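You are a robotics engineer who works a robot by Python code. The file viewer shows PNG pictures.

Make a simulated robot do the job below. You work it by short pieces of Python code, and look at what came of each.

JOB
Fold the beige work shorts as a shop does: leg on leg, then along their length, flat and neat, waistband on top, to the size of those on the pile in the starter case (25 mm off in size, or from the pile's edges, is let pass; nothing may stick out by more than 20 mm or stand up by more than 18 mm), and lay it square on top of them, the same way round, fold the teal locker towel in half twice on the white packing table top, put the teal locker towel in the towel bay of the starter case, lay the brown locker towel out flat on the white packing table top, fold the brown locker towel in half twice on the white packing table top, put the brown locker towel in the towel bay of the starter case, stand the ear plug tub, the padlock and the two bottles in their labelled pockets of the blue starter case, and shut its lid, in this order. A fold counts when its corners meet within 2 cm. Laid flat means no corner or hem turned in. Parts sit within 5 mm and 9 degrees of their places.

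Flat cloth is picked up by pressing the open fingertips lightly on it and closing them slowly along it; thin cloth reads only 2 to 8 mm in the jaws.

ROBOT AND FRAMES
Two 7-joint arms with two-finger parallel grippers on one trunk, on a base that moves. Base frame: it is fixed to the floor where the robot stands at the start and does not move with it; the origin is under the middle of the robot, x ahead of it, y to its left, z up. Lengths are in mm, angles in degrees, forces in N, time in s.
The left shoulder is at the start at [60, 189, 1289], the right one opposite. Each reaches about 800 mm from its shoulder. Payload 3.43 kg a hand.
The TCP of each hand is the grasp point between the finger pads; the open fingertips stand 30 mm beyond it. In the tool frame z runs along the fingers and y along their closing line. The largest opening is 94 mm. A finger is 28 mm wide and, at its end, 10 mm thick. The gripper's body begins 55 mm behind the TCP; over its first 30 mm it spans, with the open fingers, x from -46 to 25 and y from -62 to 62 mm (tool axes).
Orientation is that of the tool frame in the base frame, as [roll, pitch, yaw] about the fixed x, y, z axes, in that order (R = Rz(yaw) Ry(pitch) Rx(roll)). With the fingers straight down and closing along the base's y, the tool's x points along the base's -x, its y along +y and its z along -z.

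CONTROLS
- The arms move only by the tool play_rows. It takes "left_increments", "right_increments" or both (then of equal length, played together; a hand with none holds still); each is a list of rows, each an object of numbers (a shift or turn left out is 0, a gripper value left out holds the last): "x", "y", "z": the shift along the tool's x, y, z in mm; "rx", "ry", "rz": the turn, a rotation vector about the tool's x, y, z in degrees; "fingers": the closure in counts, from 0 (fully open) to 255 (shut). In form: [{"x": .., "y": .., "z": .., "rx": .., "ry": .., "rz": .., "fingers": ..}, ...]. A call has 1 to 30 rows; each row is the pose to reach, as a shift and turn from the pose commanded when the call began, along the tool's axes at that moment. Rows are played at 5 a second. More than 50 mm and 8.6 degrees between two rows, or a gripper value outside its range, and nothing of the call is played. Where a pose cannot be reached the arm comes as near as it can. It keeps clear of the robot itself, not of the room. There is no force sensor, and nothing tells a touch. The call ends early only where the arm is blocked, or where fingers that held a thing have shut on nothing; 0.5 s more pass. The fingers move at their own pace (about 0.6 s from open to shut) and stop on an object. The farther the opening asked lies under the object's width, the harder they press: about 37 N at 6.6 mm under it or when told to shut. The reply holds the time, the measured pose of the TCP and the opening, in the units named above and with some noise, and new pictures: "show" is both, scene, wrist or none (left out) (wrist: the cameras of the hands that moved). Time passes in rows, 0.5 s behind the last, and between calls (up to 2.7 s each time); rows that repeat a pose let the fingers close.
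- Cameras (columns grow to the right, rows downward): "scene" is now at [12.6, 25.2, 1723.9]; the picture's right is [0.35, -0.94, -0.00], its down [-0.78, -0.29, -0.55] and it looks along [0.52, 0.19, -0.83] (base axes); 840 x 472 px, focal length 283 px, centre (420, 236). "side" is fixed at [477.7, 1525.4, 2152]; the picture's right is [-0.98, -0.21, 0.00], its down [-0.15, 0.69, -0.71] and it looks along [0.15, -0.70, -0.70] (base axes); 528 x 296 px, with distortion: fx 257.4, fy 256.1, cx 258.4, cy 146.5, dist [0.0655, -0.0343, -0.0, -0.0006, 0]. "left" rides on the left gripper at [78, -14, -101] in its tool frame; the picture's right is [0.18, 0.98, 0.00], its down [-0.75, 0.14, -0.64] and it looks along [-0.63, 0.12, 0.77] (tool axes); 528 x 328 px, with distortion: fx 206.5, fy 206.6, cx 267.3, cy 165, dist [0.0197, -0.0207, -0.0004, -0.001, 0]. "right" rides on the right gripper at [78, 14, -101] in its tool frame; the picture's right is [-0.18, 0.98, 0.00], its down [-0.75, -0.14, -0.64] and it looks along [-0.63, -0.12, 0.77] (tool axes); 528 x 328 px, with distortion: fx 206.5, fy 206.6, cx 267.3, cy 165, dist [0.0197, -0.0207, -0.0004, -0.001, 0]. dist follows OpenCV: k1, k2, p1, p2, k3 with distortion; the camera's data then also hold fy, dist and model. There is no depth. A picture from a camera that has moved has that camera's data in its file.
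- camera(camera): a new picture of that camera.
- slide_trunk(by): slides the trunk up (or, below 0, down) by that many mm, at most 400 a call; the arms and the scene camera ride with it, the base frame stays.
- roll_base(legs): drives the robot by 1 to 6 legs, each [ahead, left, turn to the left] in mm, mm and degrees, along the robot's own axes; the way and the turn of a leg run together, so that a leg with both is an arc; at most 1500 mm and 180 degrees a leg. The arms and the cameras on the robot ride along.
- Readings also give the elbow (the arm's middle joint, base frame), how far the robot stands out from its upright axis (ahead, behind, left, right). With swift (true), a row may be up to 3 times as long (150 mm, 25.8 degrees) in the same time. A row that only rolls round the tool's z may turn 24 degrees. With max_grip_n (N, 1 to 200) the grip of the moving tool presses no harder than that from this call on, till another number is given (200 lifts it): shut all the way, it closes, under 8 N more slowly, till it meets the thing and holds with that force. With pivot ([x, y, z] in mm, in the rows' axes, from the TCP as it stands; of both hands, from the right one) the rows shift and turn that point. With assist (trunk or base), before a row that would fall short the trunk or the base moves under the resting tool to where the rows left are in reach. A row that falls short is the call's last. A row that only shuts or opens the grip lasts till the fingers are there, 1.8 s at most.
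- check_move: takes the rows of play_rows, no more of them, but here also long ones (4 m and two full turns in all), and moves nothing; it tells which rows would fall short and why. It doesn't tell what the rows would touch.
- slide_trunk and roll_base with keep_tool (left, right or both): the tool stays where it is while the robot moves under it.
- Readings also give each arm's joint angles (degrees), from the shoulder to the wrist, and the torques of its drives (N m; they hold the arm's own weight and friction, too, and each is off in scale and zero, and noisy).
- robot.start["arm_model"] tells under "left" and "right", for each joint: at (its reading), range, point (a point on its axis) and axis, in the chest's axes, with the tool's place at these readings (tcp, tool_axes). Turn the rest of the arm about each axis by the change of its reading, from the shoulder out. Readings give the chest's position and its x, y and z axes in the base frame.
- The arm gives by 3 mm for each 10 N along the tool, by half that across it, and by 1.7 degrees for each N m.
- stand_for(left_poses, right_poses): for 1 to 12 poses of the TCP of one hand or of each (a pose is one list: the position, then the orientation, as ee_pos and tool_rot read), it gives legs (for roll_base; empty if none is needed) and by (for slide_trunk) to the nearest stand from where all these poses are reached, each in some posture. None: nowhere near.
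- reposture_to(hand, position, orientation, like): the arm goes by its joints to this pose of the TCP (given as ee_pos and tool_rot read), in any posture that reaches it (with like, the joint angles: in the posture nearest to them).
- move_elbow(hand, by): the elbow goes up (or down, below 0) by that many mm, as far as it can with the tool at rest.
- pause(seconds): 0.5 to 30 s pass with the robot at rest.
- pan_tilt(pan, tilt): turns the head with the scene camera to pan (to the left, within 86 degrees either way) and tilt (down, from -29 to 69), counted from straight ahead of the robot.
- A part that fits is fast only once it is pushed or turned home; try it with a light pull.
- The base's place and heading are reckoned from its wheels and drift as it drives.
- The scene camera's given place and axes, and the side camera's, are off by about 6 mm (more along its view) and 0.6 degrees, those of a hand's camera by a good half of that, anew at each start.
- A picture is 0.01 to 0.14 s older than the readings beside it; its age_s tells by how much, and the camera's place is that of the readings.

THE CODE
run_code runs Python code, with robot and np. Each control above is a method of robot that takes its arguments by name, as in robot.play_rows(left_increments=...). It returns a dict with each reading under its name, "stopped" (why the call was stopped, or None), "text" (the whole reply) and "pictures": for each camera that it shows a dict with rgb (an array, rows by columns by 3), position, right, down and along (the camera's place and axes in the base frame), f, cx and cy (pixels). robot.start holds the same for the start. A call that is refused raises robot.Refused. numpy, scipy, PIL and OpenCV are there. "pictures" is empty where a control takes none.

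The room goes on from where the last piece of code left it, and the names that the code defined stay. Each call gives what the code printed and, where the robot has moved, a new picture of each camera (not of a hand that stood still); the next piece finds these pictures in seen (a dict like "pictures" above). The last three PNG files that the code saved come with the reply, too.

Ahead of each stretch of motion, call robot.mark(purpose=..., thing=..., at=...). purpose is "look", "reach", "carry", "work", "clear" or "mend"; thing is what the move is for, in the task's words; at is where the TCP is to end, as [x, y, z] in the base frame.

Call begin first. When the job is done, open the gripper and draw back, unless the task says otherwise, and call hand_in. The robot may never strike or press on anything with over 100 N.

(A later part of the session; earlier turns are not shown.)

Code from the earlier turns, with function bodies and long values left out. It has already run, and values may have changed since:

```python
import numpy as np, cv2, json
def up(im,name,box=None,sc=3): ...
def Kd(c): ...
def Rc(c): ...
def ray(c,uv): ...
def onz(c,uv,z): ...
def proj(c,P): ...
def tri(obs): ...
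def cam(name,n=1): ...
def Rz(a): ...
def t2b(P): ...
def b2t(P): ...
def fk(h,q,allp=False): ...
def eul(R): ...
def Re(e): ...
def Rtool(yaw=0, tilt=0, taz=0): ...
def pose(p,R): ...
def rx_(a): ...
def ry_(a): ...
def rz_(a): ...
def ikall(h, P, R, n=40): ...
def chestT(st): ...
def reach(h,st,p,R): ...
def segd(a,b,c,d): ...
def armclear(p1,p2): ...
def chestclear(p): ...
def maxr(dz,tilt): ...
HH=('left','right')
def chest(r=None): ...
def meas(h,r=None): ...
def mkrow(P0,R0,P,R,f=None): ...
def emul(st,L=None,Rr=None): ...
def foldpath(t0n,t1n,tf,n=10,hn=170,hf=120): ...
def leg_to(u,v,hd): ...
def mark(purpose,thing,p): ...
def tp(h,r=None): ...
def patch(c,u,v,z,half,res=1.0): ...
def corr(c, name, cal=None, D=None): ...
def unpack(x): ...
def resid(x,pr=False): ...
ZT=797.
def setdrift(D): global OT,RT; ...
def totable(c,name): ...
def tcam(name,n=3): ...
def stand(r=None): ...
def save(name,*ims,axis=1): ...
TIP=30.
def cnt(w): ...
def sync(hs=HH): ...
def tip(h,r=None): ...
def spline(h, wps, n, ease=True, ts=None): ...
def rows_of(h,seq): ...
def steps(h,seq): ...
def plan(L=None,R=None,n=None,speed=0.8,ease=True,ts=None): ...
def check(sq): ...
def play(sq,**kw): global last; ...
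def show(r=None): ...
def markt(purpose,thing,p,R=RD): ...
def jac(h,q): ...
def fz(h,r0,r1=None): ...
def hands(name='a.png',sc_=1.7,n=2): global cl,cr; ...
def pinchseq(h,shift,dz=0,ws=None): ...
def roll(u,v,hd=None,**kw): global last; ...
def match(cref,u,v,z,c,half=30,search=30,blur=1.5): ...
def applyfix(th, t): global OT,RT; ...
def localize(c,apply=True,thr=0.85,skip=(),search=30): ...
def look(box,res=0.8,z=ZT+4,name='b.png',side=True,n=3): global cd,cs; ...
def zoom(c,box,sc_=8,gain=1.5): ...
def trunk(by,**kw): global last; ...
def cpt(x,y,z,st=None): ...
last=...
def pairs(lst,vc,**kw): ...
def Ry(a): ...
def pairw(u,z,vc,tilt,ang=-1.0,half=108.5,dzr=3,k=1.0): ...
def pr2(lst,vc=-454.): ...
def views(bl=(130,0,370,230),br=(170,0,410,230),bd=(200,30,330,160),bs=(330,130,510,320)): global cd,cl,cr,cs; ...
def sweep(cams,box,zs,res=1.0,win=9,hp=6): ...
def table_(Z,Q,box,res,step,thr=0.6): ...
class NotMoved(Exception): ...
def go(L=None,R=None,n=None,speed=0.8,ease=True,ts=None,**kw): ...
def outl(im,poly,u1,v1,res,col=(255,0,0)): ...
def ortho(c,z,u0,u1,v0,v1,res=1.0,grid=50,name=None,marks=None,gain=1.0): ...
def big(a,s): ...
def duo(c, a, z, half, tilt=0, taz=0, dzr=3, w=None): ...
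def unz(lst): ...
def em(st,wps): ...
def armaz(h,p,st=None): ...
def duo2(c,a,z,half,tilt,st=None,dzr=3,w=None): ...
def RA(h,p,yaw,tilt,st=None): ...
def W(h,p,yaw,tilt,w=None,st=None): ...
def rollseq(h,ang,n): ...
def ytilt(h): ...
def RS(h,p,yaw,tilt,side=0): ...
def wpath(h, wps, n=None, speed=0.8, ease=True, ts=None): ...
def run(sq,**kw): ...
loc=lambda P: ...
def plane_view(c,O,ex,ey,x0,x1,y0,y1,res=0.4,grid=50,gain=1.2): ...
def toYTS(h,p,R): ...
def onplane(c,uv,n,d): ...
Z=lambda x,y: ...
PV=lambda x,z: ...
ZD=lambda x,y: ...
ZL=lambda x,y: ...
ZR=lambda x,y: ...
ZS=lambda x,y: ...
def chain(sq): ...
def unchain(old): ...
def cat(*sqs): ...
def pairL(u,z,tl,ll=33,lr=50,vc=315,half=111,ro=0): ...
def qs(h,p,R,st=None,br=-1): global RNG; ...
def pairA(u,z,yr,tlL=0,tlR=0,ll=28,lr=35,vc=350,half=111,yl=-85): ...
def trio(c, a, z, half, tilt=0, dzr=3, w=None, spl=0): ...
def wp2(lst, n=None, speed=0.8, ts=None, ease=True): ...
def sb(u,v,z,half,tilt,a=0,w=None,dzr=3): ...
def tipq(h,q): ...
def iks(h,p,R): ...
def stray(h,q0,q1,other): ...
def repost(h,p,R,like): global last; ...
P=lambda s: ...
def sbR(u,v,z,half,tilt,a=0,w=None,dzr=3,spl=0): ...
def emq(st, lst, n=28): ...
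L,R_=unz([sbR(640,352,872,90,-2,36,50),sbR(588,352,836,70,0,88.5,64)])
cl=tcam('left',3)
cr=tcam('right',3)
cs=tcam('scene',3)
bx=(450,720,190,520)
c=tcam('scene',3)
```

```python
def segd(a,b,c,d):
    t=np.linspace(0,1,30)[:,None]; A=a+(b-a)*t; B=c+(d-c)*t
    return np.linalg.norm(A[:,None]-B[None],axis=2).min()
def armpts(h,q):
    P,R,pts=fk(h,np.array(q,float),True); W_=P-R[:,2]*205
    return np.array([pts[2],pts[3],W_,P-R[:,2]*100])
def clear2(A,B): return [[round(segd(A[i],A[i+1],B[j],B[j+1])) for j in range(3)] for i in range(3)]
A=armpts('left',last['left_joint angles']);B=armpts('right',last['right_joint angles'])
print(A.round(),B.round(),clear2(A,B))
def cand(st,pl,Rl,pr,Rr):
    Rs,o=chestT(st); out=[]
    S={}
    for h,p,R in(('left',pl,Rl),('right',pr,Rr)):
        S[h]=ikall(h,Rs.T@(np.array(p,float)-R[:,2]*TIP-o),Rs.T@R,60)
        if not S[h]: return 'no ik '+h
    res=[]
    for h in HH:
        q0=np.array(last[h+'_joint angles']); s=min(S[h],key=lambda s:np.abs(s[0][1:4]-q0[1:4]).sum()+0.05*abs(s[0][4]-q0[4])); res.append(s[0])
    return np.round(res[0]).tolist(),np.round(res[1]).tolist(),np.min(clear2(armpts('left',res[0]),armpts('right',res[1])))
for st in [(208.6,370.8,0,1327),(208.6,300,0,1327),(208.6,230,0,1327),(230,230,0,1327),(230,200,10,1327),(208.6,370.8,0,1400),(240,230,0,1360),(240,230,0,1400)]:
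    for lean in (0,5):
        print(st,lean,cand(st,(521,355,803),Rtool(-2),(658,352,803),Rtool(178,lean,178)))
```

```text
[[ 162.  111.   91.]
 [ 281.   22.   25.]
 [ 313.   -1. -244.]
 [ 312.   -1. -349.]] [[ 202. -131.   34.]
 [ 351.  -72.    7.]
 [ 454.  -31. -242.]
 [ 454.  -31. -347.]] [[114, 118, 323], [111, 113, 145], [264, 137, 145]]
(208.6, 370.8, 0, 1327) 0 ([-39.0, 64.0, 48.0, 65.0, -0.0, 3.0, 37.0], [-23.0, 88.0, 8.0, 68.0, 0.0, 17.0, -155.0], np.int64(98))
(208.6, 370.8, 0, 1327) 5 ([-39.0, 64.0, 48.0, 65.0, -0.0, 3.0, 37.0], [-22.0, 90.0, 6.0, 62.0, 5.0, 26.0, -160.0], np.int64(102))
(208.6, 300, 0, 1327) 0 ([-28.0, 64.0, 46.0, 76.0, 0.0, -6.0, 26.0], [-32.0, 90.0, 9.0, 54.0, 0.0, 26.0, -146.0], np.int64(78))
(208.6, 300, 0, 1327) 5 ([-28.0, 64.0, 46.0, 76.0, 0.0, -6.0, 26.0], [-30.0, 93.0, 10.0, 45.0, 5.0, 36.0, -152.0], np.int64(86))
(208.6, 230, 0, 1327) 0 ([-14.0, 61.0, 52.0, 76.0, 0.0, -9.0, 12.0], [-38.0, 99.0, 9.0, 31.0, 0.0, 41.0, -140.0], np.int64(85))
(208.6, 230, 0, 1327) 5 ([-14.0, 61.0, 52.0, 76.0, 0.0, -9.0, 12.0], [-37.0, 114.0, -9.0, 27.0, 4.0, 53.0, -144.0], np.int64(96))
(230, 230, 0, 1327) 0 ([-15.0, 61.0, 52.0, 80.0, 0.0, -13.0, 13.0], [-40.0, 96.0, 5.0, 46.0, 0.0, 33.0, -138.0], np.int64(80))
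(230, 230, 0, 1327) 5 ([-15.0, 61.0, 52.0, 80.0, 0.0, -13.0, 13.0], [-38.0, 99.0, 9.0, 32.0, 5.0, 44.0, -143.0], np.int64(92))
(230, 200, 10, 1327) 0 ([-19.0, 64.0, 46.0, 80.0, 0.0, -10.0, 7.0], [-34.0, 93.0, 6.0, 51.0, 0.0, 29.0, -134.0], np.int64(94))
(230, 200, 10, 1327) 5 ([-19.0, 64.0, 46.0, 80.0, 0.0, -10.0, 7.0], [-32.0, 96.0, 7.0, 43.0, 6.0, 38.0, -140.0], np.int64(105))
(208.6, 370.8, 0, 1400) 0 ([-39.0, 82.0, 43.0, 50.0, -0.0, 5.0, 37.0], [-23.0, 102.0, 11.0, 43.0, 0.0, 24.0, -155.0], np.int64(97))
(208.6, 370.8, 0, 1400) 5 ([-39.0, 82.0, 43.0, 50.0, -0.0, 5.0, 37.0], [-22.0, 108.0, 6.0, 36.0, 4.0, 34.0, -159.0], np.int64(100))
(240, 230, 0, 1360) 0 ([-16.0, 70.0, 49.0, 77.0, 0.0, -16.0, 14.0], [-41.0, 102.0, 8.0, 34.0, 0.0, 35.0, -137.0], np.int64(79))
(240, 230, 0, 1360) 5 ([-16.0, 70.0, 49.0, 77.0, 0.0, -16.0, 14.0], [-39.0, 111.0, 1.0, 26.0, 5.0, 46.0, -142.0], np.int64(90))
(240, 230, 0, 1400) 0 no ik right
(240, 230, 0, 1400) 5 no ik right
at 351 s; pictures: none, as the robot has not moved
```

```python
res=[]
for hd in (0,10,15,20,25,30):
  for u in (170,210,250):
    for v in (150,200,250,300,350,400,450):
        st=(u,v,hd,1327)
        c=cand(st,(521,355,803),Rtool(-2),(658,352,803),Rtool(178,3,178))
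        if not isinstance(c,str) and c[2]>=122: res.append((st,c))
for r in res: print(r)
```

```text
.0, 59.0, -0.0, 9.0, 30.0], [-10.0, 85.0, 9.0, 77.0, 7.0, 12.0, -159.0], np.int64(136)))
((210, 400, 15, 1327), ([-54.0, 70.0, 43.0, 52.0, -0.0, 16.0, 37.0], [-4.0, 82.0, 13.0, 79.0, 7.0, 9.0, -166.0], np.int64(144)))
((210, 450, 15, 1327), ([-59.0, 73.0, 46.0, 35.0, -0.0, 26.0, 42.0], [4.0, 76.0, 25.0, 75.0, 5.0, 8.0, -172.0], np.int64(144)))
((250, 350, 15, 1327), ([-51.0, 64.0, 48.0, 65.0, -0.0, 3.0, 34.0], [-13.0, 79.0, 18.0, 80.0, 15.0, 6.0, -165.0], np.int64(122)))
((250, 400, 15, 1327), ([-58.0, 67.0, 44.0, 60.0, -0.0, 9.0, 41.0], [-6.0, 79.0, 17.0, 86.0, 48.0, 2.0, 155.0], np.int64(136)))
((250, 450, 15, 1327), ([-63.0, 70.0, 44.0, 49.0, -0.0, 17.0, 46.0], [3.0, 79.0, 16.0, 90.0, -22.0, -2.0, -144.0], np.int64(144)))
((170, 250, 20, 1327), ([-34.0, 67.0, 47.0, 53.0, -0.0, 13.0, 12.0], [-14.0, 90.0, 10.0, 53.0, 4.0, 29.0, -147.0], np.int64(131)))
((170, 300, 20, 1327), ([-41.0, 70.0, 43.0, 52.0, -0.0, 15.0, 19.0], [-9.0, 88.0, 9.0, 64.0, 4.0, 22.0, -153.0], np.int64(137)))
((170, 350, 20, 1327), ([-48.0, 73.0, 40.0, 47.0, -0.0, 20.0, 26.0], [-3.0, 85.0, 12.0, 69.0, 4.0, 17.0, -159.0], np.int64(140)))
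((170, 400, 20, 1327), ([-54.0, 76.0, 43.0, 33.0, -0.0, 28.0, 32.0], [4.0, 85.0, 9.0, 76.0, 4.0, 13.0, -166.0], np.int64(143)))
((170, 450, 20, 1327), ([-59.0, 85.0, 29.0, 33.0, -0.0, 33.0, 37.0], [11.0, 82.0, 14.0, 76.0, 3.0, 11.0, -172.0], np.int64(144)))
((210, 200, 20, 1327), ([-27.0, 64.0, 47.0, 66.0, -0.0, 2.0, 5.0], [-22.0, 90.0, 10.0, 53.0, 4.0, 29.0, -140.0], np.int64(123)))
((210, 250, 20, 1327), ([-36.0, 67.0, 42.0, 69.0, -0.0, 3.0, 14.0], [-17.0, 88.0, 8.0, 67.0, 6.0, 20.0, -146.0], np.int64(128)))
((210, 300, 20, 1327), ([-44.0, 67.0, 43.0, 62.0, -0.0, 7.0, 22.0], [-12.0, 85.0, 10.0, 74.0, 7.0, 14.0, -153.0], np.int64(137)))
((210, 350, 20, 1327), ([-51.0, 67.0, 47.0, 52.0, -0.0, 14.0, 29.0], [-5.0, 82.0, 13.0, 79.0, 9.0, 9.0, -162.0], np.int64(144)))
((210, 400, 20, 1327), ([-57.0, 70.0, 47.0, 42.0, -0.0, 21.0, 35.0], [2.0, 79.0, 18.0, 80.0, 10.0, 6.0, -170.0], np.int64(144)))
((210, 450, 20, 1327), ([-62.0, 76.0, 42.0, 34.0, -0.0, 28.0, 40.0], [10.0, 85.0, 5.0, 91.0, -161.0, -2.0, -7.0], np.int64(144)))
((250, 300, 20, 1327), ([-47.0, 64.0, 47.0, 69.0, -0.0, 0.0, 25.0], [-15.0, 79.0, 19.0, 78.0, 14.0, 8.0, -157.0], np.int64(122)))
((250, 350, 20, 1327), ([-54.0, 67.0, 42.0, 66.0, -0.0, 4.0, 32.0], [-8.0, 79.0, 17.0, 85.0, 42.0, 2.0, 168.0], np.int64(129)))
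((250, 400, 20, 1327), ([-61.0, 67.0, 47.0, 54.0, -0.0, 13.0, 39.0], [0.0, 79.0, 16.0, 90.0, -24.0, -3.0, -134.0], np.int64(144)))
((250, 450, 20, 1327), ([-66.0, 73.0, 39.0, 49.0, -0.0, 19.0, 44.0], [9.0, 79.0, 16.0, 93.0, -7.0, -5.0, -159.0], np.int64(144)))
((170, 150, 25, 1327), ([-24.0, 70.0, 40.0, 57.0, -0.0, 12.0, -3.0], [-18.0, 105.0, -1.0, 33.0, 3.0, 45.0, -137.0], np.int64(123)))
((170, 200, 25, 1327), ([-31.0, 70.0, 41.0, 56.0, -0.0, 13.0, 4.0], [-14.0, 93.0, 8.0, 49.0, 4.0, 33.0, -142.0], np.int64(130)))
((170, 250, 25, 1327), ([-38.0, 70.0, 43.0, 51.0, -0.0, 16.0, 11.0], [-9.0, 88.0, 12.0, 59.0, 4.0, 25.0, -148.0], np.int64(137)))
((170, 300, 25, 1327), ([-45.0, 73.0, 38.0, 51.0, -0.0, 18.0, 18.0], [-3.0, 88.0, 6.0, 71.0, 5.0, 18.0, -155.0], np.int64(141)))
((170, 350, 25, 1327), ([-52.0, 76.0, 37.0, 45.0, -0.0, 23.0, 25.0], [3.0, 85.0, 9.0, 76.0, 5.0, 13.0, -161.0], np.int64(143)))
((170, 400, 25, 1327), ([-57.0, 79.0, 42.0, 27.0, -0.0, 32.0, 30.0], [10.0, 82.0, 14.0, 77.0, 5.0, 10.0, -168.0], np.int64(144)))
((170, 450, 25, 1327), ([-62.0, 90.0, 18.0, 39.0, -0.0, 33.0, 35.0], [17.0, 64.0, 56.0, 44.0, 2.0, 19.0, -172.0], np.int64(137)))
((210, 150, 25, 1327), ([-23.0, 67.0, 42.0, 67.0, -0.0, 4.0, -4.0], [-22.0, 93.0, 10.0, 44.0, 4.0, 34.0, -135.0], np.int64(127)))
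((210, 200, 25, 1327), ([-32.0, 67.0, 42.0, 66.0, -0.0, 5.0, 5.0], [-17.0, 88.0, 12.0, 59.0, 5.0, 24.0, -140.0], np.int64(132)))
((210, 250, 25, 1327), ([-40.0, 67.0, 43.0, 63.0, -0.0, 7.0, 13.0], [-12.0, 85.0, 11.0, 70.0, 7.0, 16.0, -147.0], np.int64(142)))
((210, 300, 25, 1327), ([-48.0, 67.0, 46.0, 56.0, -0.0, 11.0, 21.0], [-6.0, 82.0, 14.0, 77.0, 9.0, 11.0, -156.0], np.int64(144)))
((210, 350, 25, 1327), ([-54.0, 70.0, 43.0, 52.0, -0.0, 15.0, 27.0], [1.0, 79.0, 18.0, 80.0, 12.0, 6.0, -166.0], np.int64(144)))
((210, 400, 25, 1327), ([-60.0, 73.0, 43.0, 42.0, -0.0, 22.0, 33.0], [8.0, 82.0, 11.0, 89.0, 34.0, 2.0, 165.0], np.int64(144)))
((210, 450, 25, 1327), ([-66.0, 79.0, 39.0, 32.0, -0.0, 30.0, 39.0], [17.0, 82.0, 11.0, 91.0, -34.0, -1.0, -135.0], np.int64(144)))
((250, 150, 25, 1327), ([-23.0, 64.0, 46.0, 73.0, 0.0, -3.0, -4.0], [-25.0, 90.0, 7.0, 59.0, 6.0, 26.0, -133.0], np.int64(125)))
((250, 200, 25, 1327), ([-33.0, 64.0, 46.0, 73.0, 0.0, -3.0, 6.0], [-21.0, 85.0, 12.0, 69.0, 8.0, 17.0, -139.0], np.int64(125)))
((250, 250, 25, 1327), ([-42.0, 64.0, 47.0, 70.0, 0.0, -0.0, 15.0], [-16.0, 82.0, 14.0, 78.0, 12.0, 10.0, -149.0], np.int64(128)))
((250, 300, 25, 1327), ([-50.0, 64.0, 48.0, 64.0, -0.0, 4.0, 23.0], [-10.0, 79.0, 17.0, 83.0, 27.0, 4.0, -171.0], np.int64(138)))
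((250, 350, 25, 1327), ([-58.0, 67.0, 44.0, 61.0, -0.0, 8.0, 31.0], [-2.0, 79.0, 16.0, 89.0, -37.0, -2.0, -114.0], np.int64(144)))
((250, 400, 25, 1327), ([-64.0, 70.0, 41.0, 55.0, -0.0, 14.0, 37.0], [6.0, 79.0, 16.0, 94.0, -10.0, -6.0, -149.0], np.int64(144)))
((250, 450, 25, 1327), ([-69.0, 73.0, 43.0, 41.0, -0.0, 23.0, 42.0], [15.0, 79.0, 16.0, 96.0, -4.0, -8.0, -164.0], np.int64(144)))
((170, 150, 30, 1327), ([-28.0, 70.0, 45.0, 47.0, -0.0, 18.0, -4.0], [-13.0, 96.0, 9.0, 39.0, 3.0, 38.0, -137.0], np.int64(130)))
((170, 200, 30, 1327), ([-35.0, 70.0, 45.0, 46.0, -0.0, 19.0, 3.0], [-9.0, 90.0, 8.0, 56.0, 4.0, 27.0, -143.0], np.int64(136)))
((170, 250, 30, 1327), ([-42.0, 73.0, 39.0, 50.0, -0.0, 18.0, 10.0], [-4.0, 88.0, 8.0, 67.0, 5.0, 20.0, -149.0], np.int64(140)))
((170, 300, 30, 1327), ([-49.0, 73.0, 44.0, 39.0, -0.0, 24.0, 17.0], [2.0, 85.0, 10.0, 74.0, 6.0, 14.0, -156.0], np.int64(143)))
((170, 350, 30, 1327), ([-55.0, 76.0, 46.0, 28.0, -0.0, 30.0, 23.0], [9.0, 82.0, 14.0, 77.0, 7.0, 10.0, -164.0], np.int64(144)))
((170, 400, 30, 1327), ([-61.0, 85.0, 27.0, 38.0, -0.0, 31.0, 29.0], [16.0, 79.0, 19.0, 78.0, 6.0, 8.0, -170.0], np.int64(144)))
((210, 150, 30, 1327), ([-28.0, 67.0, 44.0, 61.0, -0.0, 8.0, -4.0], [-17.0, 90.0, 10.0, 53.0, 5.0, 29.0, -135.0], np.int64(136)))
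((210, 200, 30, 1327), ([-36.0, 67.0, 44.0, 60.0, -0.0, 9.0, 4.0], [-12.0, 88.0, 8.0, 68.0, 6.0, 19.0, -142.0], np.int64(142)))
((210, 250, 30, 1327), ([-44.0, 67.0, 46.0, 56.0, -0.0, 11.0, 12.0], [-7.0, 85.0, 9.0, 77.0, 9.0, 12.0, -150.0], np.int64(144)))
((210, 300, 30, 1327), ([-51.0, 70.0, 41.0, 56.0, -0.0, 13.0, 19.0], [-1.0, 79.0, 19.0, 78.0, 12.0, 8.0, -160.0], np.int64(144)))
((210, 350, 30, 1327), ([-58.0, 70.0, 47.0, 43.0, -0.0, 20.0, 26.0], [7.0, 82.0, 11.0, 88.0, 38.0, 2.0, 167.0], np.int64(144)))
((210, 400, 30, 1327), ([-64.0, 76.0, 38.0, 42.0, -0.0, 24.0, 32.0], [15.0, 79.0, 16.0, 89.0, -41.0, -1.0, -121.0], np.int64(144)))
((210, 450, 30, 1327), ([-69.0, 82.0, 35.0, 31.0, -0.0, 32.0, 37.0], [23.0, 79.0, 16.0, 91.0, -9.0, -3.0, -163.0], np.int64(143)))
((250, 150, 30, 1327), ([-28.0, 64.0, 47.0, 69.0, -0.0, 0.0, -4.0], [-21.0, 88.0, 9.0, 64.0, 7.0, 21.0, -134.0], np.int64(135)))
((250, 200, 30, 1327), ([-37.0, 64.0, 47.0, 68.0, -0.0, 1.0, 5.0], [-16.0, 85.0, 9.0, 76.0, 10.0, 13.0, -142.0], np.int64(140)))
((250, 250, 30, 1327), ([-45.0, 64.0, 48.0, 65.0, -0.0, 3.0, 13.0], [-11.0, 79.0, 18.0, 79.0, 18.0, 7.0, -155.0], np.int64(144)))
((250, 300, 30, 1327), ([-54.0, 67.0, 42.0, 65.0, -0.0, 5.0, 22.0], [-4.0, 82.0, 11.0, 91.0, -59.0, -2.0, -85.0], np.int64(142)))
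((250, 350, 30, 1327), ([-61.0, 67.0, 46.0, 56.0, -0.0, 11.0, 29.0], [4.0, 79.0, 16.0, 93.0, -15.0, -6.0, -137.0], np.int64(144)))
((250, 400, 30, 1327), ([-67.0, 70.0, 44.0, 48.0, -0.0, 18.0, 35.0], [13.0, 79.0, 17.0, 97.0, -6.0, -9.0, -154.0], np.int64(144)))
((250, 450, 30, 1327), ([-72.0, 76.0, 38.0, 43.0, -0.0, 24.0, 40.0], [22.0, 79.0, 17.0, 98.0, -3.0, -11.0, -168.0], np.int64(143)))
at 351 s; pictures: none, as the robot has not moved
```

```python
cl=tcam('left',4);cr=tcam('right',4);cs=tcam('scene',4)
box=(460,720,190,530)
save('a.png',ortho(cl,801,*box,0.4,50,gain=1.4),ortho(cr,801,*box,0.4,50,gain=1.4))
save('b.png',ortho(cs,801,*box,0.4,50,gain=1.3))
```

```text
at 351 s; pictures: a.png, b.png
```

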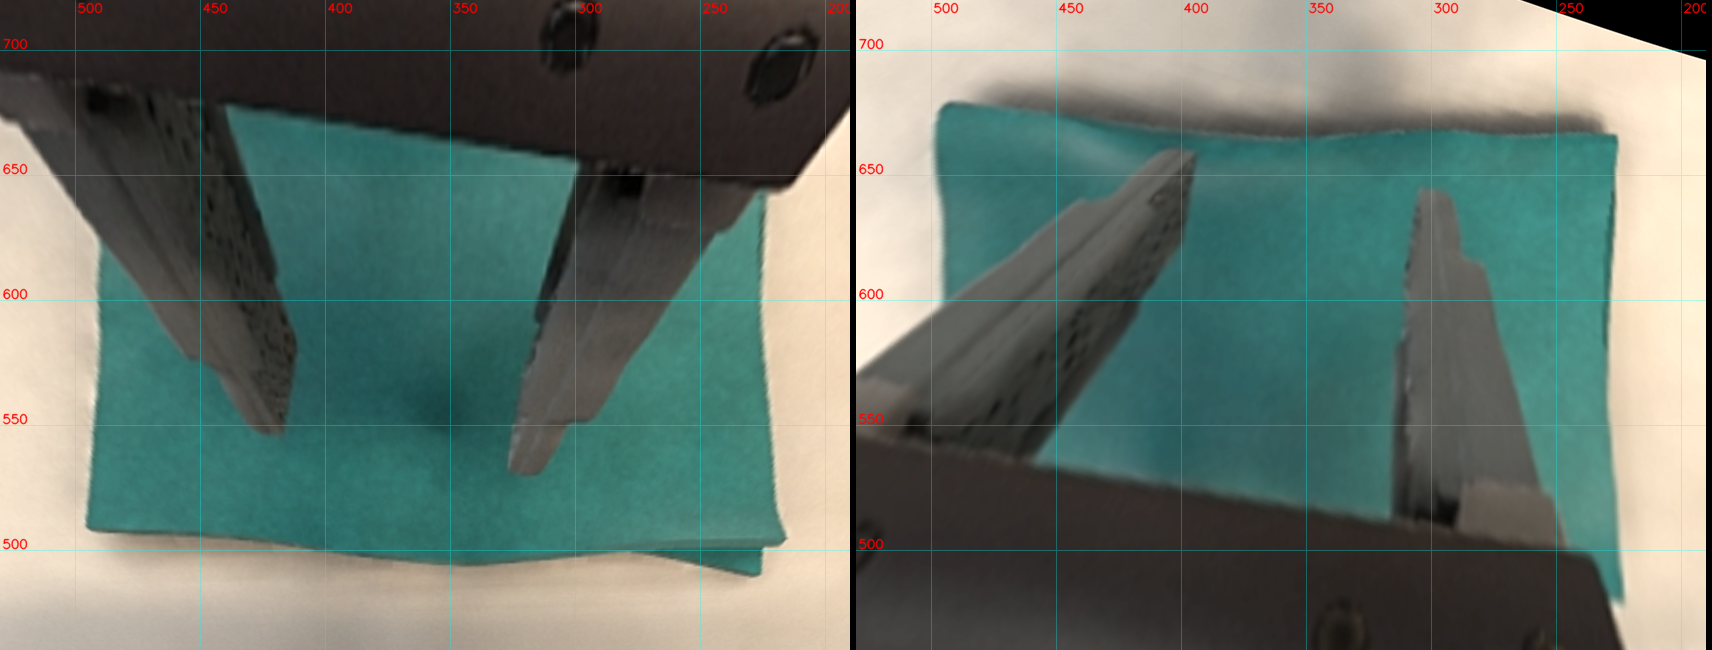

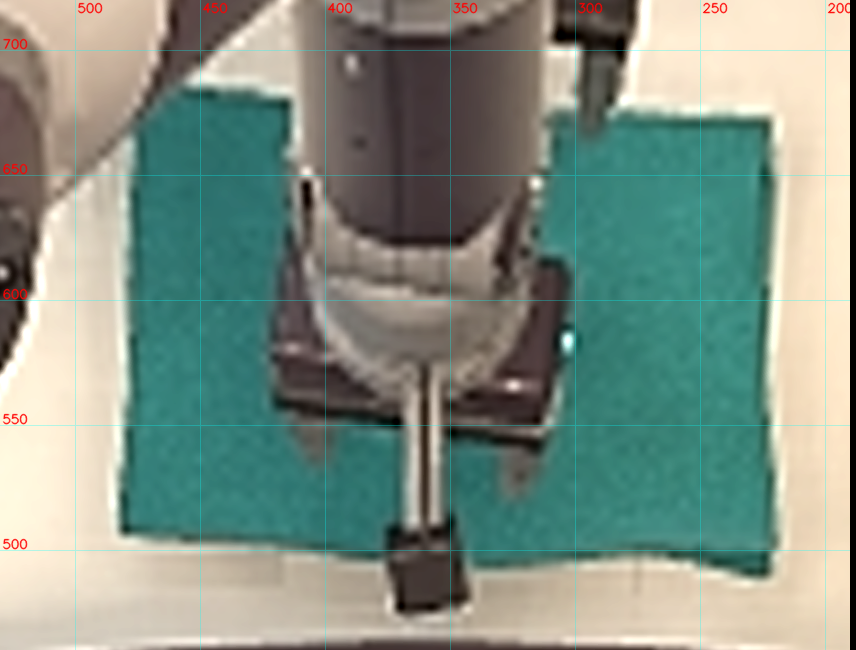

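```python
CL0,CR0,CS0=cl,cr,cs
def lay2(vc,half=68,w=None):
    return [sbR(450,vc,950,half,-10),sbR(420,vc,925,half,-14),sbR(420,vc,872,half,-14),sbR(470,vc,852,half,-14),sbR(545,vc,832,half,-17),sbR(625,vc,812,half,-20)]
for st in [(185,345,15,1327),(175,345,15,1327),(170,320,20,1327),(185,370,12,1327),(170,370,12,1327)]:
    print(st,cand(st,(521,356,803),Rtool(-3.5),(656,350,803),Rtool(176.5)))
    for vc in (400,440,480):
        print('  ',vc,[cand(st,w[0][0],w[0][1],w[1][0],w[1][1]) for w in (lay2(vc)[1],lay2(vc)[-1])])
```

```text
(185, 345, 15, 1327) ([-45.0, 70.0, 40.0, 57.0, -0.0, 12.0, 26.0], [-10.0, 85.0, 10.0, 73.0, 0.0, 12.0, -151.0], np.int64(129))
   400 [([-30.0, 41.0, 46.0, 95.0, 16.0, 13.0, -91.0], [-25.0, 61.0, 10.0, 128.0, -46.0, -12.0, -6.0], np.int64(126)), 'no ik left']
   440 [([-22.0, 41.0, 45.0, 97.0, 8.0, 11.0, -92.0], [-31.0, 61.0, 9.0, 124.0, -69.0, -11.0, 24.0], np.int64(125)), 'no ik left']
   480 [([-14.0, 41.0, 45.0, 97.0, -1.0, 11.0, -90.0], [-36.0, 61.0, 8.0, 118.0, 82.0, 11.0, -121.0], np.int64(136)), 'no ik left']
(175, 345, 15, 1327) ([-44.0, 70.0, 42.0, 53.0, -0.0, 15.0, 25.0], [-10.0, 85.0, 12.0, 69.0, 0.0, 15.0, -152.0], np.int64(127))
   400 [([-29.0, 41.0, 46.0, 92.0, 13.0, 15.0, -89.0], [-23.0, 61.0, 10.0, 127.0, -52.0, -11.0, -1.0], np.int64(131)), 'no ik left']
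   440 [([-22.0, 41.0, 46.0, 94.0, 7.0, 14.0, -90.0], [-30.0, 61.0, 8.0, 123.0, -78.0, -10.0, 31.0], np.int64(132)), 'no ik left']
   480 [([-14.0, 41.0, 46.0, 95.0, -1.0, 13.0, -90.0], [-35.0, 61.0, 8.0, 117.0, 74.0, 11.0, -114.0], np.int64(136)), 'no ik left']
(170, 320, 20, 1327) ([-44.0, 70.0, 45.0, 47.0, -0.0, 18.0, 21.0], [-7.0, 85.0, 11.0, 70.0, 0.0, 14.0, -149.0], np.int64(128))
   400 [([-29.0, 41.0, 47.0, 87.0, 7.0, 19.0, -88.0], [-22.0, 61.0, 9.0, 127.0, -54.0, -12.0, 5.0], np.int64(132)), 'no ik left']
   440 [([-22.0, 41.0, 47.0, 88.0, 1.0, 18.0, -90.0], [-28.0, 61.0, 8.0, 122.0, -81.0, -11.0, 38.0], np.int64(134)), 'no ik left']
   480 [([-14.0, 41.0, 47.0, 88.0, -4.0, 18.0, -91.0], [-33.0, 61.0, 8.0, 115.0, 71.0, 12.0, -109.0], np.int64(136)), 'no ik left']
(185, 370, 12, 1327) ([-45.0, 70.0, 41.0, 55.0, -0.0, 14.0, 30.0], [-10.0, 85.0, 10.0, 73.0, 0.0, 12.0, -154.0], np.int64(129))
   400 [([-32.0, 41.0, 46.0, 95.0, 22.0, 13.0, -92.0], [-22.0, 61.0, 11.0, 129.0, -41.0, -12.0, -16.0], np.int64(129)), 'no ik left']
   440 [([-24.0, 41.0, 45.0, 98.0, 17.0, 10.0, -95.0], [-30.0, 61.0, 9.0, 125.0, -63.0, -10.0, 14.0], np.int64(123)), 'no ik left']
   480 [([-16.0, 41.0, 45.0, 99.0, 6.0, 9.0, -92.0], [-36.0, 61.0, 8.0, 120.0, 88.0, 10.0, -132.0], np.int64(131)), 'no ik left']
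(170, 370, 12, 1327) ([-44.0, 70.0, 44.0, 48.0, -0.0, 18.0, 29.0], [-9.0, 88.0, 6.0, 71.0, 0.0, 15.0, -155.0], np.int64(127))
   400 [([-31.0, 41.0, 46.0, 92.0, 17.0, 15.0, -88.0], [-21.0, 61.0, 10.0, 127.0, -51.0, -10.0, -7.0], np.int64(134)), 'no ik left']
   440 [([-23.0, 41.0, 46.0, 94.0, 12.0, 13.0, -91.0], [-28.0, 61.0, 8.0, 123.0, -78.0, -9.0, 26.0], np.int64(133)), 'no ik left']
   480 [([-16.0, 41.0, 45.0, 96.0, 4.0, 12.0, -91.0], [-33.0, 61.0, 8.0, 118.0, 74.0, 10.0, -119.0], np.int64(136)), 'no ik left']
at 351 s; pictures: none, as the robot has not moved
```

```python
for hd in (0,5,8):
  for u in (190,210,230):
    for v in (420,450,480,510):
        st=(u,v,hd,1327)
        print(st,cand(st,(521,356,803),Rtool(-3.5),(656,350,803),Rtool(176.5)))
```

```text
(190, 420, 0, 1327) ([-43.0, 67.0, 47.0, 53.0, -0.0, 13.0, 39.0], [-16.0, 88.0, 7.0, 69.0, 0.0, 17.0, -160.0], np.int64(120))
(190, 450, 0, 1327) ([-46.0, 70.0, 44.0, 49.0, -0.0, 17.0, 42.0], [-12.0, 88.0, 6.0, 72.0, 0.0, 15.0, -164.0], np.int64(125))
(190, 480, 0, 1327) ([-49.0, 73.0, 43.0, 42.0, -0.0, 22.0, 45.0], [-8.0, 85.0, 11.0, 70.0, 0.0, 14.0, -168.0], np.int64(126))
(190, 510, 0, 1327) no ik right
(210, 420, 0, 1327) ([-45.0, 67.0, 44.0, 60.0, -0.0, 9.0, 41.0], [-17.0, 85.0, 10.0, 72.0, 0.0, 13.0, -159.0], np.int64(113))
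(210, 450, 0, 1327) ([-48.0, 70.0, 41.0, 57.0, -0.0, 13.0, 45.0], [-13.0, 85.0, 9.0, 75.0, 0.0, 11.0, -164.0], np.int64(121))
(210, 480, 0, 1327) ([-51.0, 70.0, 47.0, 42.0, -0.0, 21.0, 47.0], [-9.0, 85.0, 9.0, 78.0, 0.0, 9.0, -168.0], np.int64(130))
(210, 510, 0, 1327) no ik right
(230, 420, 0, 1327) ([-47.0, 67.0, 42.0, 65.0, -0.0, 5.0, 44.0], [-18.0, 82.0, 14.0, 75.0, 0.0, 9.0, -159.0], np.int64(103))
(230, 450, 0, 1327) ([-50.0, 67.0, 46.0, 56.0, -0.0, 11.0, 47.0], [-14.0, 82.0, 13.0, 78.0, 0.0, 7.0, -163.0], np.int64(122))
(230, 480, 0, 1327) ([-53.0, 70.0, 43.0, 51.0, -0.0, 16.0, 50.0], [-9.0, 79.0, 19.0, 76.0, 0.0, 6.0, -167.0], np.int64(131))
(230, 510, 0, 1327) no ik right
(190, 420, 5, 1327) ([-47.0, 70.0, 42.0, 52.0, -0.0, 15.0, 38.0], [-11.0, 85.0, 11.0, 72.0, 0.0, 13.0, -160.0], np.int64(128))
(190, 450, 5, 1327) ([-50.0, 73.0, 40.0, 48.0, -0.0, 19.0, 41.0], [-7.0, 85.0, 10.0, 75.0, 0.0, 11.0, -165.0], np.int64(129))
(190, 480, 5, 1327) ([-53.0, 76.0, 39.0, 40.0, -0.0, 25.0, 44.0], [-3.0, 85.0, 9.0, 76.0, 0.0, 10.0, -169.0], np.int64(129))
(190, 510, 5, 1327) no ik right
(210, 420, 5, 1327) ([-49.0, 67.0, 47.0, 53.0, -0.0, 13.0, 40.0], [-12.0, 82.0, 14.0, 75.0, 0.0, 9.0, -160.0], np.int64(130))
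(210, 450, 5, 1327) ([-52.0, 70.0, 44.0, 48.0, -0.0, 17.0, 43.0], [-8.0, 82.0, 14.0, 77.0, 0.0, 7.0, -164.0], np.int64(131))
(210, 480, 5, 1327) ([-55.0, 73.0, 43.0, 41.0, -0.0, 23.0, 46.0], [-3.0, 82.0, 13.0, 79.0, 0.0, 6.0, -168.0], np.int64(131))
(210, 510, 5, 1327) no ik right
(230, 420, 5, 1327) ([-51.0, 67.0, 44.0, 60.0, -0.0, 9.0, 42.0], [-13.0, 79.0, 19.0, 77.0, 0.0, 6.0, -159.0], np.int64(122))
(230, 450, 5, 1327) ([-54.0, 70.0, 41.0, 56.0, -0.0, 13.0, 45.0], [-8.0, 79.0, 18.0, 79.0, 0.0, 4.0, -163.0], np.int64(132))
(230, 480, 5, 1327) ([-57.0, 73.0, 38.0, 51.0, -0.0, 18.0, 48.0], [-4.0, 79.0, 18.0, 81.0, 0.0, 2.0, -168.0], np.int64(133))
(230, 510, 5, 1327) no ik right
(190, 420, 8, 1327) ([-49.0, 70.0, 45.0, 47.0, -0.0, 18.0, 37.0], [-8.0, 85.0, 9.0, 76.0, 0.0, 10.0, -161.0], np.int64(129))
(190, 450, 8, 1327) ([-52.0, 73.0, 43.0, 41.0, -0.0, 23.0, 40.0], [-4.0, 85.0, 8.0, 78.0, 0.0, 9.0, -165.0], np.int64(130))
(190, 480, 8, 1327) ([-55.0, 79.0, 33.0, 42.0, -0.0, 26.0, 43.0], [1.0, 82.0, 14.0, 76.0, 0.0, 8.0, -169.0], np.int64(130))
(190, 510, 8, 1327) no ik right
(210, 420, 8, 1327) ([-51.0, 70.0, 41.0, 56.0, -0.0, 13.0, 39.0], [-9.0, 82.0, 13.0, 78.0, 0.0, 7.0, -160.0], np.int64(131))
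(210, 450, 8, 1327) ([-54.0, 70.0, 47.0, 42.0, -0.0, 21.0, 42.0], [-4.0, 79.0, 19.0, 77.0, 0.0, 6.0, -164.0], np.int64(132))
(210, 480, 8, 1327) ([-57.0, 76.0, 37.0, 44.0, -0.0, 23.0, 45.0], [0.0, 79.0, 18.0, 78.0, 0.0, 5.0, -169.0], np.int64(132))
(210, 510, 8, 1327) no ik right
(230, 420, 8, 1327) ([-53.0, 67.0, 46.0, 56.0, -0.0, 11.0, 41.0], [-10.0, 79.0, 18.0, 80.0, 0.0, 3.0, -159.0], np.int64(133))
(230, 450, 8, 1327) ([-56.0, 70.0, 43.0, 52.0, -0.0, 16.0, 45.0], [-5.0, 79.0, 17.0, 83.0, 0.0, 1.0, -163.0], np.int64(134))
(230, 480, 8, 1327) ([-59.0, 73.0, 41.0, 45.0, -0.0, 21.0, 47.0], [-0.0, 79.0, 17.0, 84.0, 0.0, 0.0, -168.0], np.int64(134))
(230, 510, 8, 1327) no ik right
at 351 s; pictures: none, as the robot has not moved
```

```python
markt('reach','teal locker towel',(521,356,801),Rtool(-3.5))
roll(205,440,4,keep_tool='both')
show()
A=armpts('left',last['left_joint angles']);B=armpts('right',last['right_joint angles']);print(np.min(clear2(A,B)))
cs=localize(tcam('scene',4)); sync(); show()
cl=tcam('left',4);cr=tcam('right',4)
box=(460,720,190,530)
save('a.png',ortho(cl,801,*box,0.4,50,gain=1.4),ortho(cr,801,*box,0.4,50,gain=1.4))
save('b.png',ortho(cs,801,*box,0.4,50,gain=1.3))
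```

```text
t 351.4 stop None stand [ 208.6  370.8   -0.2 1327.4]
  left tip [525.2 366.5 846.5] err [0. 0. 0.] z [-0.01, -0.01, -1.0] w 65.3 q [-36.7, 55.3, 46.3, 77.6, 26.5, 1.0, 1.1] tq [-0.61, -12.0, -7.89, -0.4, 0.06, 0.03, -0.01]
  right tip [667.7 335.6 848.8] err [0. 0. 0.] z [-0.0, -0.0, -1.0] w 64.9 q [-21.5, 77.7, 9.6, 76.0, -0.5, 16.9, -149.2] tq [-0.68, -16.22, -6.52, -3.24, -0.06, 0.01, -0.02]
112
fix deg 0.20 [-4.3 -2.6] [('towL 0.89', [-0.6, -0.6]), ('towR 0.97', [0.5, 0.7]), ('tabFL 0.87', [0.1, -0.0])]
t 351.4 stop None stand [ 204.3  368.2   -0.  1327.4]
  left tip [520.9 365.  846.5] err [0. 0. 0.] z [-0.01, -0.01, -1.0] w 65.3 q [-36.7, 55.3, 46.3, 77.6, 26.5, 1.0, 1.1] tq [-0.61, -12.0, -7.89, -0.4, 0.06, 0.03, -0.01]
  right tip [663.5 334.6 848.8] err [0. 0. 0.] z [-0.0, -0.0, -1.0] w 64.9 q [-21.5, 77.7, 9.6, 76.0, -0.5, 16.9, -149.2] tq [-0.68, -16.22, -6.52, -3.24, -0.06, 0.01, -0.02]
at 351 s; pictures: scene, side, a.png, b.png
```

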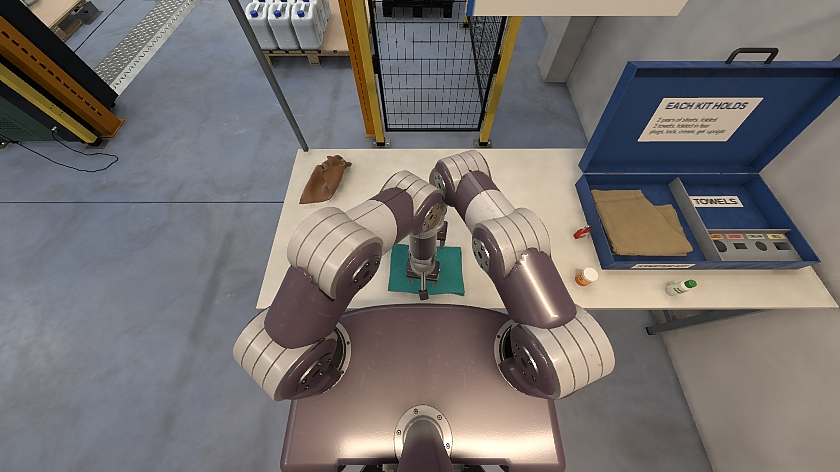

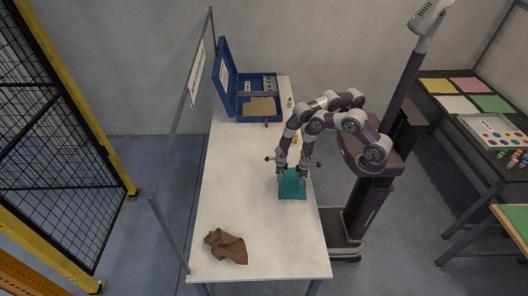

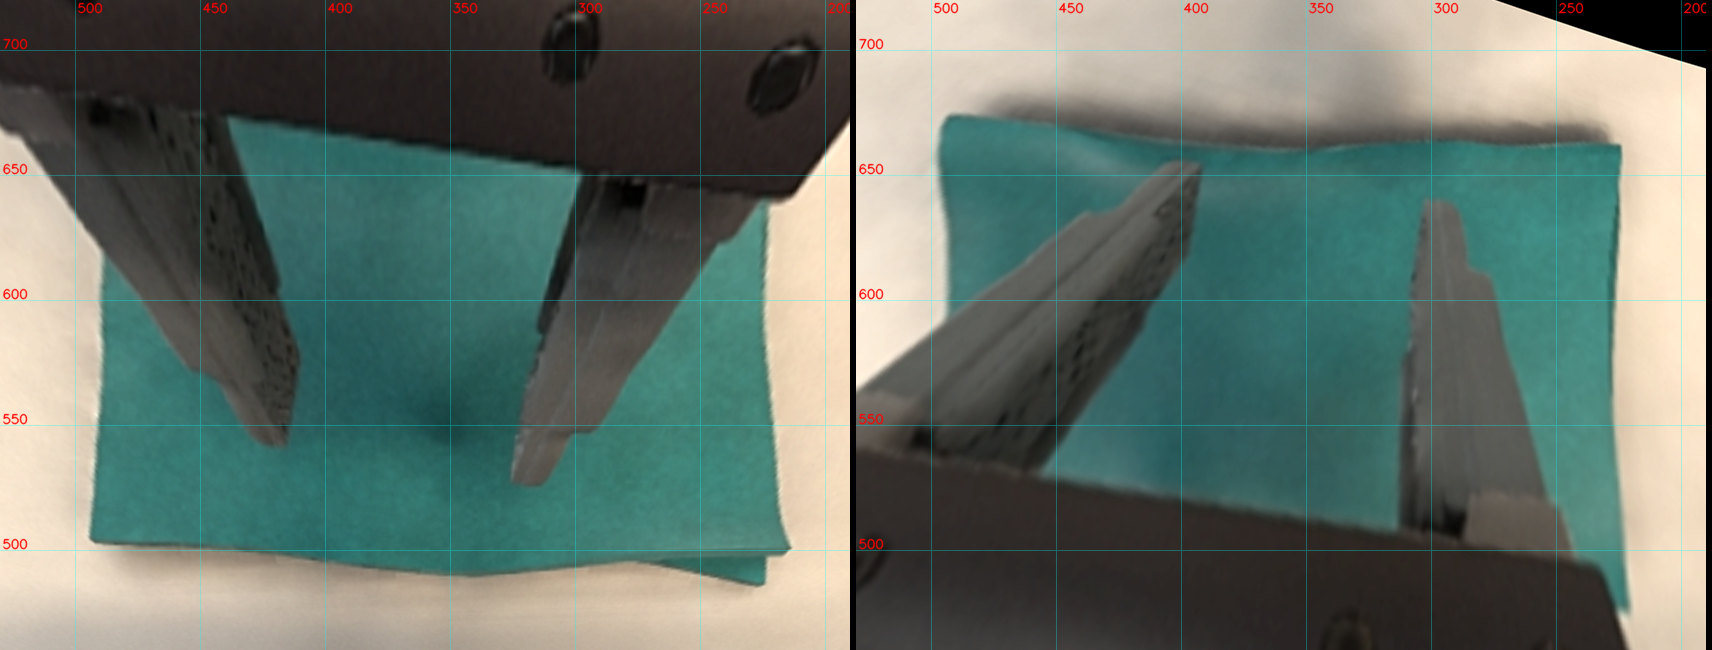

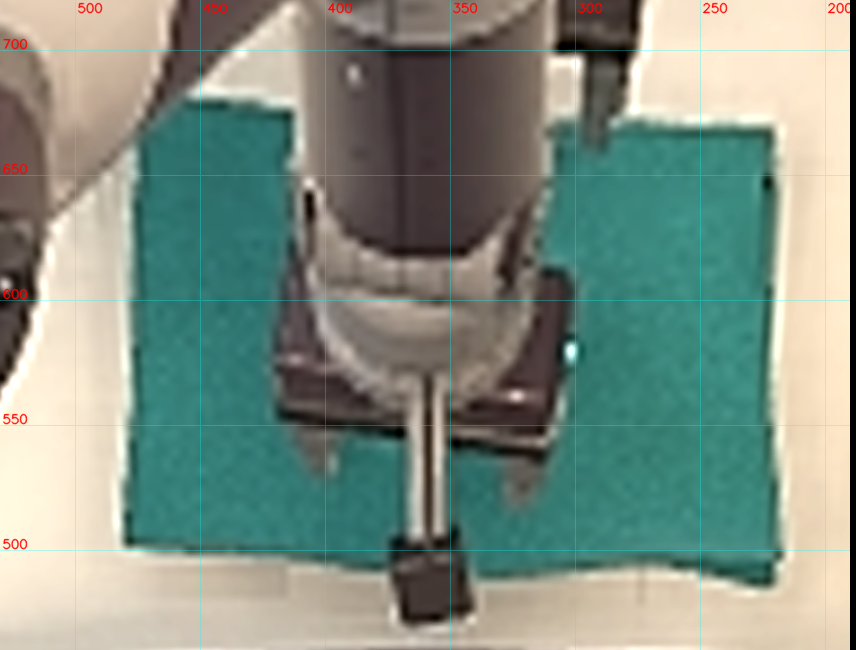

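```python
print(last['text'])
```

```text
clock: 351.4
left_ee_pos: [421.1, 483.2, 876.5]
left_tool_rot: [-179.6, -0.4, -176.6]
left_width: 65.3
left_joint angles: [-36.7, 55.3, 46.3, 77.6, 26.5, 1.0, 1.1]
left_joint torques: [-0.61, -12.0, -7.89, -0.4, 0.06, 0.03, -0.01]
left_elbow: [385.0, 499.9, 1352.1]
right_ee_pos: [566.8, 483.8, 878.8]
right_tool_rot: [179.8, 0.2, 3.7]
right_width: 64.9
right_joint angles: [-21.5, 77.7, 9.6, 76.0, -0.5, 16.9, -149.2]
right_joint torques: [-0.68, -16.22, -6.52, -3.24, -0.06, 0.01, -0.02]
right_elbow: [472.9, 422.1, 1333.9]
trunk travel left (down, up): [-900.0, 90.0]
robot x, y, heading: [110.9, 418.5, 12.3]
stands out: [560.0, 250.0, 280.0, 270.0]
chest position: [115.4, 417.2, 1327.4]
chest axes: [[0.9762, 0.2171, -0.002], [-0.2171, 0.9762, 0.0002], [0.002, 0.0003, 1.0]]
head pan, tilt: [-0.1, 62.1]
cut short: leg 1
at 351 s; pictures: none, as the robot has not moved
```

```python
roll(203,438,4)
show()
cs=localize(tcam('scene',4)); sync(); show()
cl=tcam('left',4);cr=tcam('right',4)
box=(460,720,190,530)
save('a.png',ortho(cl,801,*box,0.4,50,gain=1.4),ortho(cr,801,*box,0.4,50,gain=1.4))
save('b.png',ortho(cs,801,*box,0.4,50,gain=1.3))
```

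```text
t 353.8 stop None stand [ 204.6  436.5    4.2 1324.7]
  left tip [518.7 458.4 846.4] err [0. 0. 0.] z [-0.01, -0.01, -1.0] w 65.3 q [-36.7, 53.7, 48.5, 76.4, 17.7, 1.7, 9.8] tq [-0.73, -12.01, -8.53, -0.07, 0.04, -0.01, 0.04]
  right tip [663.2 438.  848.9] err [0. 0. 0.] z [-0.0, -0.0, -1.0] w 64.9 q [-21.6, 77.2, 9.7, 76.4, -0.6, 16.9, -149.1] tq [-0.56, -15.31, -5.94, -2.79, -0.14, 0.03, -0.05]
too few landmarks ['towR 0.98'] [[ 873.8 -913.5]] [[ 875. -916.]]
t 353.8 stop None stand [ 204.6  436.5    4.2 1324.7]
  left tip [518.7 458.4 846.4] err [0. 0. 0.] z [-0.01, -0.01, -1.0] w 65.3 q [-36.7, 53.7, 48.5, 76.4, 17.7, 1.7, 9.8] tq [-0.73, -12.01, -8.53, -0.07, 0.04, -0.01, 0.04]
  right tip [663.2 438.  848.9] err [0. 0. 0.] z [-0.0, -0.0, -1.0] w 64.9 q [-21.6, 77.2, 9.7, 76.4, -0.6, 16.9, -149.1] tq [-0.56, -15.31, -5.94, -2.79, -0.14, 0.03, -0.05]
at 354 s; pictures: scene, right, left, side, a.png, b.png
```

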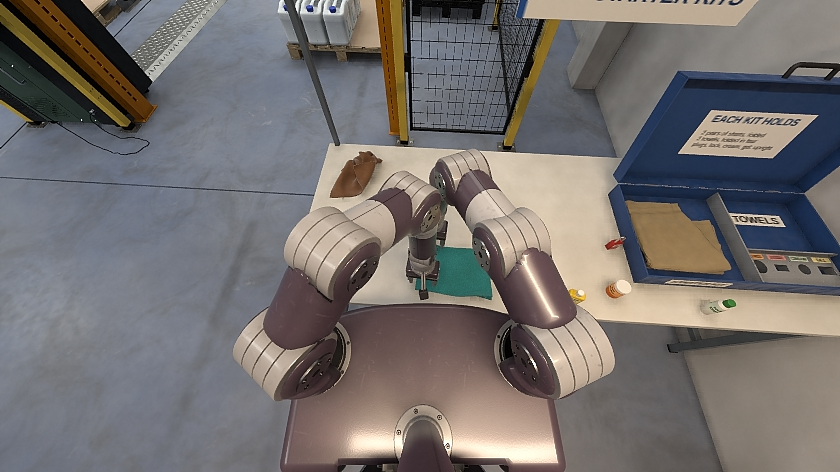

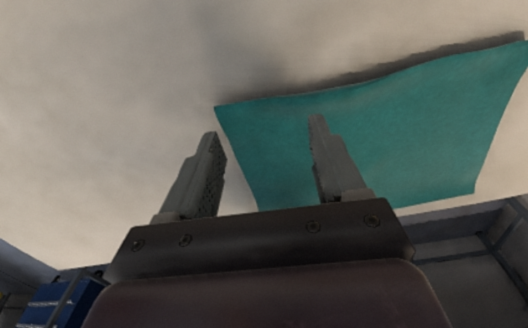

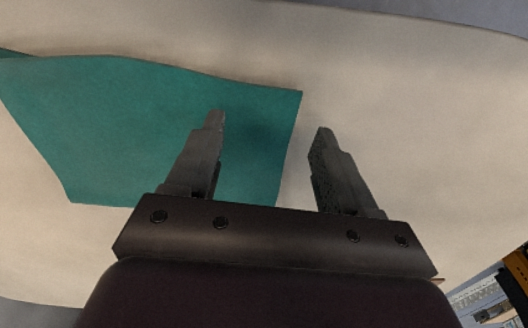

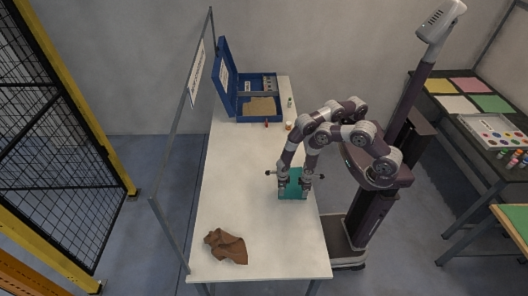

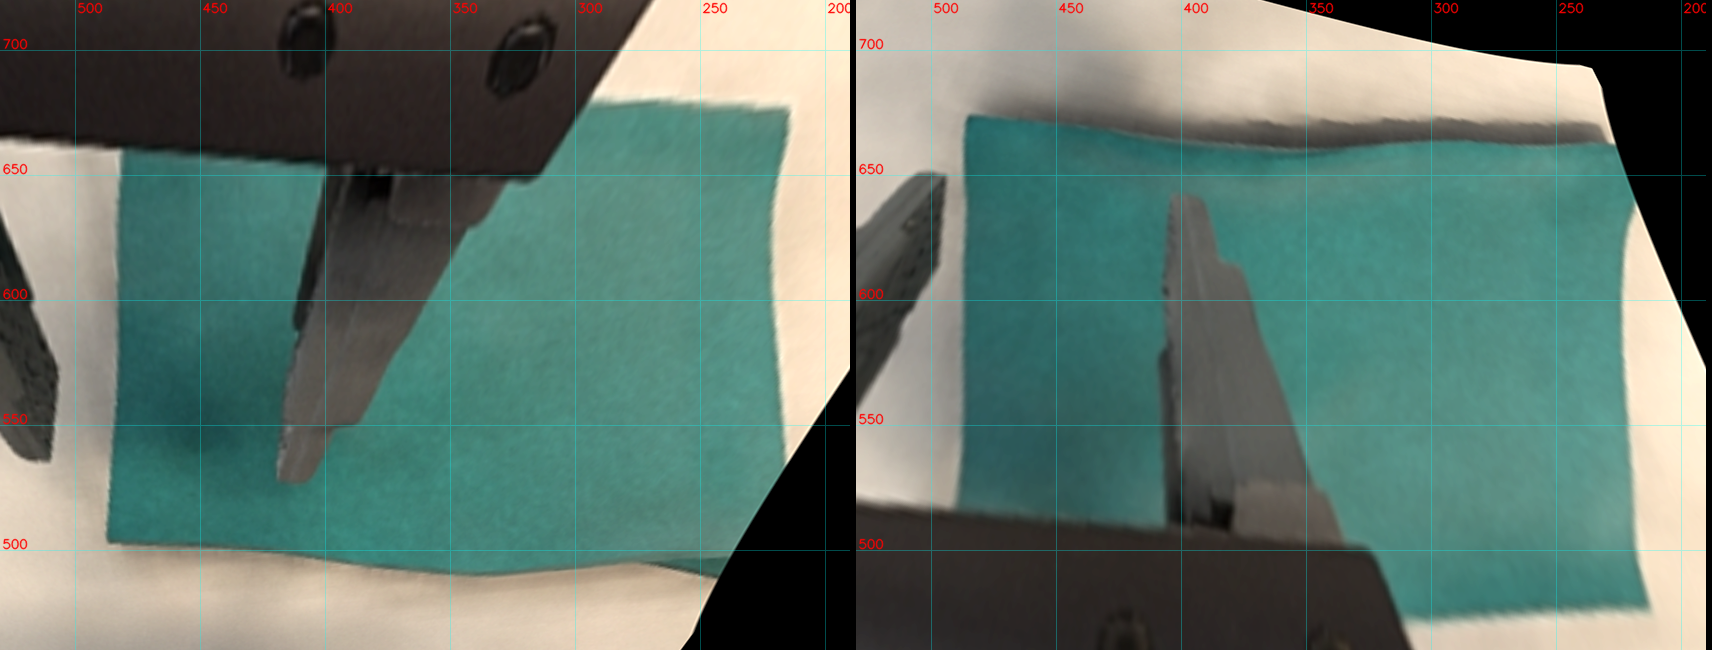

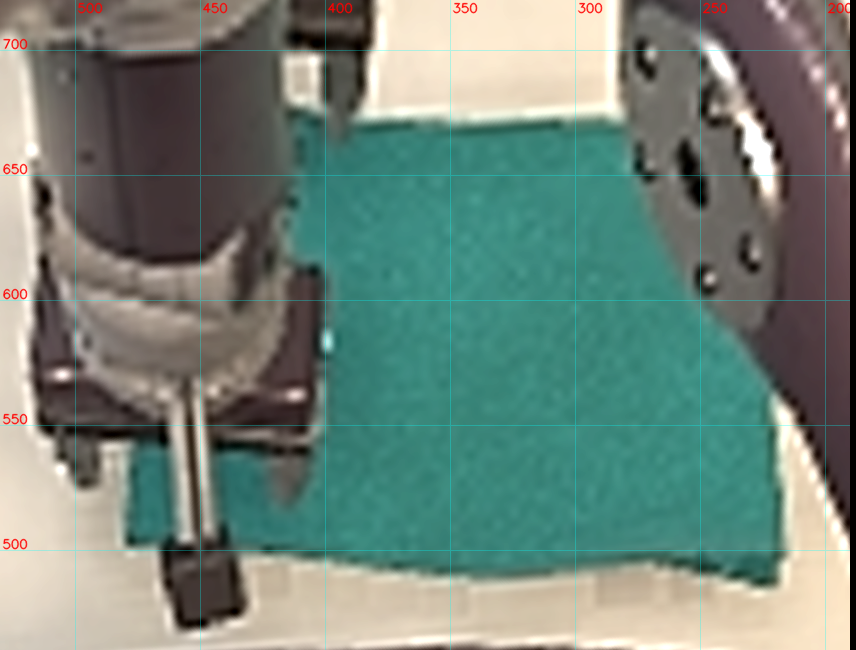

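```python
PL=np.array([516.5,353.5,0]); PR=np.array([652,348,0.])
go([(PL+[0,0,820],Rtool(-3.5),64)],[(PR+[0,0,824],Rtool(176.5),64)],speed=0.6)
show()
A=armpts('left',last['left_joint angles']);B=armpts('right',last['right_joint angles']);print(np.min(clear2(A,B)))
r0=last
cl=tcam('left',3);cr=tcam('right',3)
save('a.png',ortho(cl,805,*box,0.4,50,gain=1.4),ortho(cr,805,*box,0.4,50,gain=1.4))
```

```text
t 356.1 stop None stand [ 204.5  436.3    4.2 1322.6]
  left tip [516.3 353.1 820.1] err [-0.2 -0.4  0.1] z [-0.0, -0.0, -1.0] w 65.3 q [-50.4, 69.7, 30.5, 69.4, -0.2, 10.3, 43.0] tq [-0.58, -14.16, -8.96, -0.83, 0.06, 0.02, 0.02]
  right tip [651.9 346.2 823.7] err [-0.1 -1.8 -0.3] z [0.0, 0.0, -1.0] w 64.9 q [-10.0, 76.4, 14.4, 81.6, 0.2, 7.3, -162.6] tq [-0.95, -14.42, -5.9, -2.7, -0.15, 0.07, 0.06]
116
at 356 s; pictures: scene, right, left, side, a.png
```

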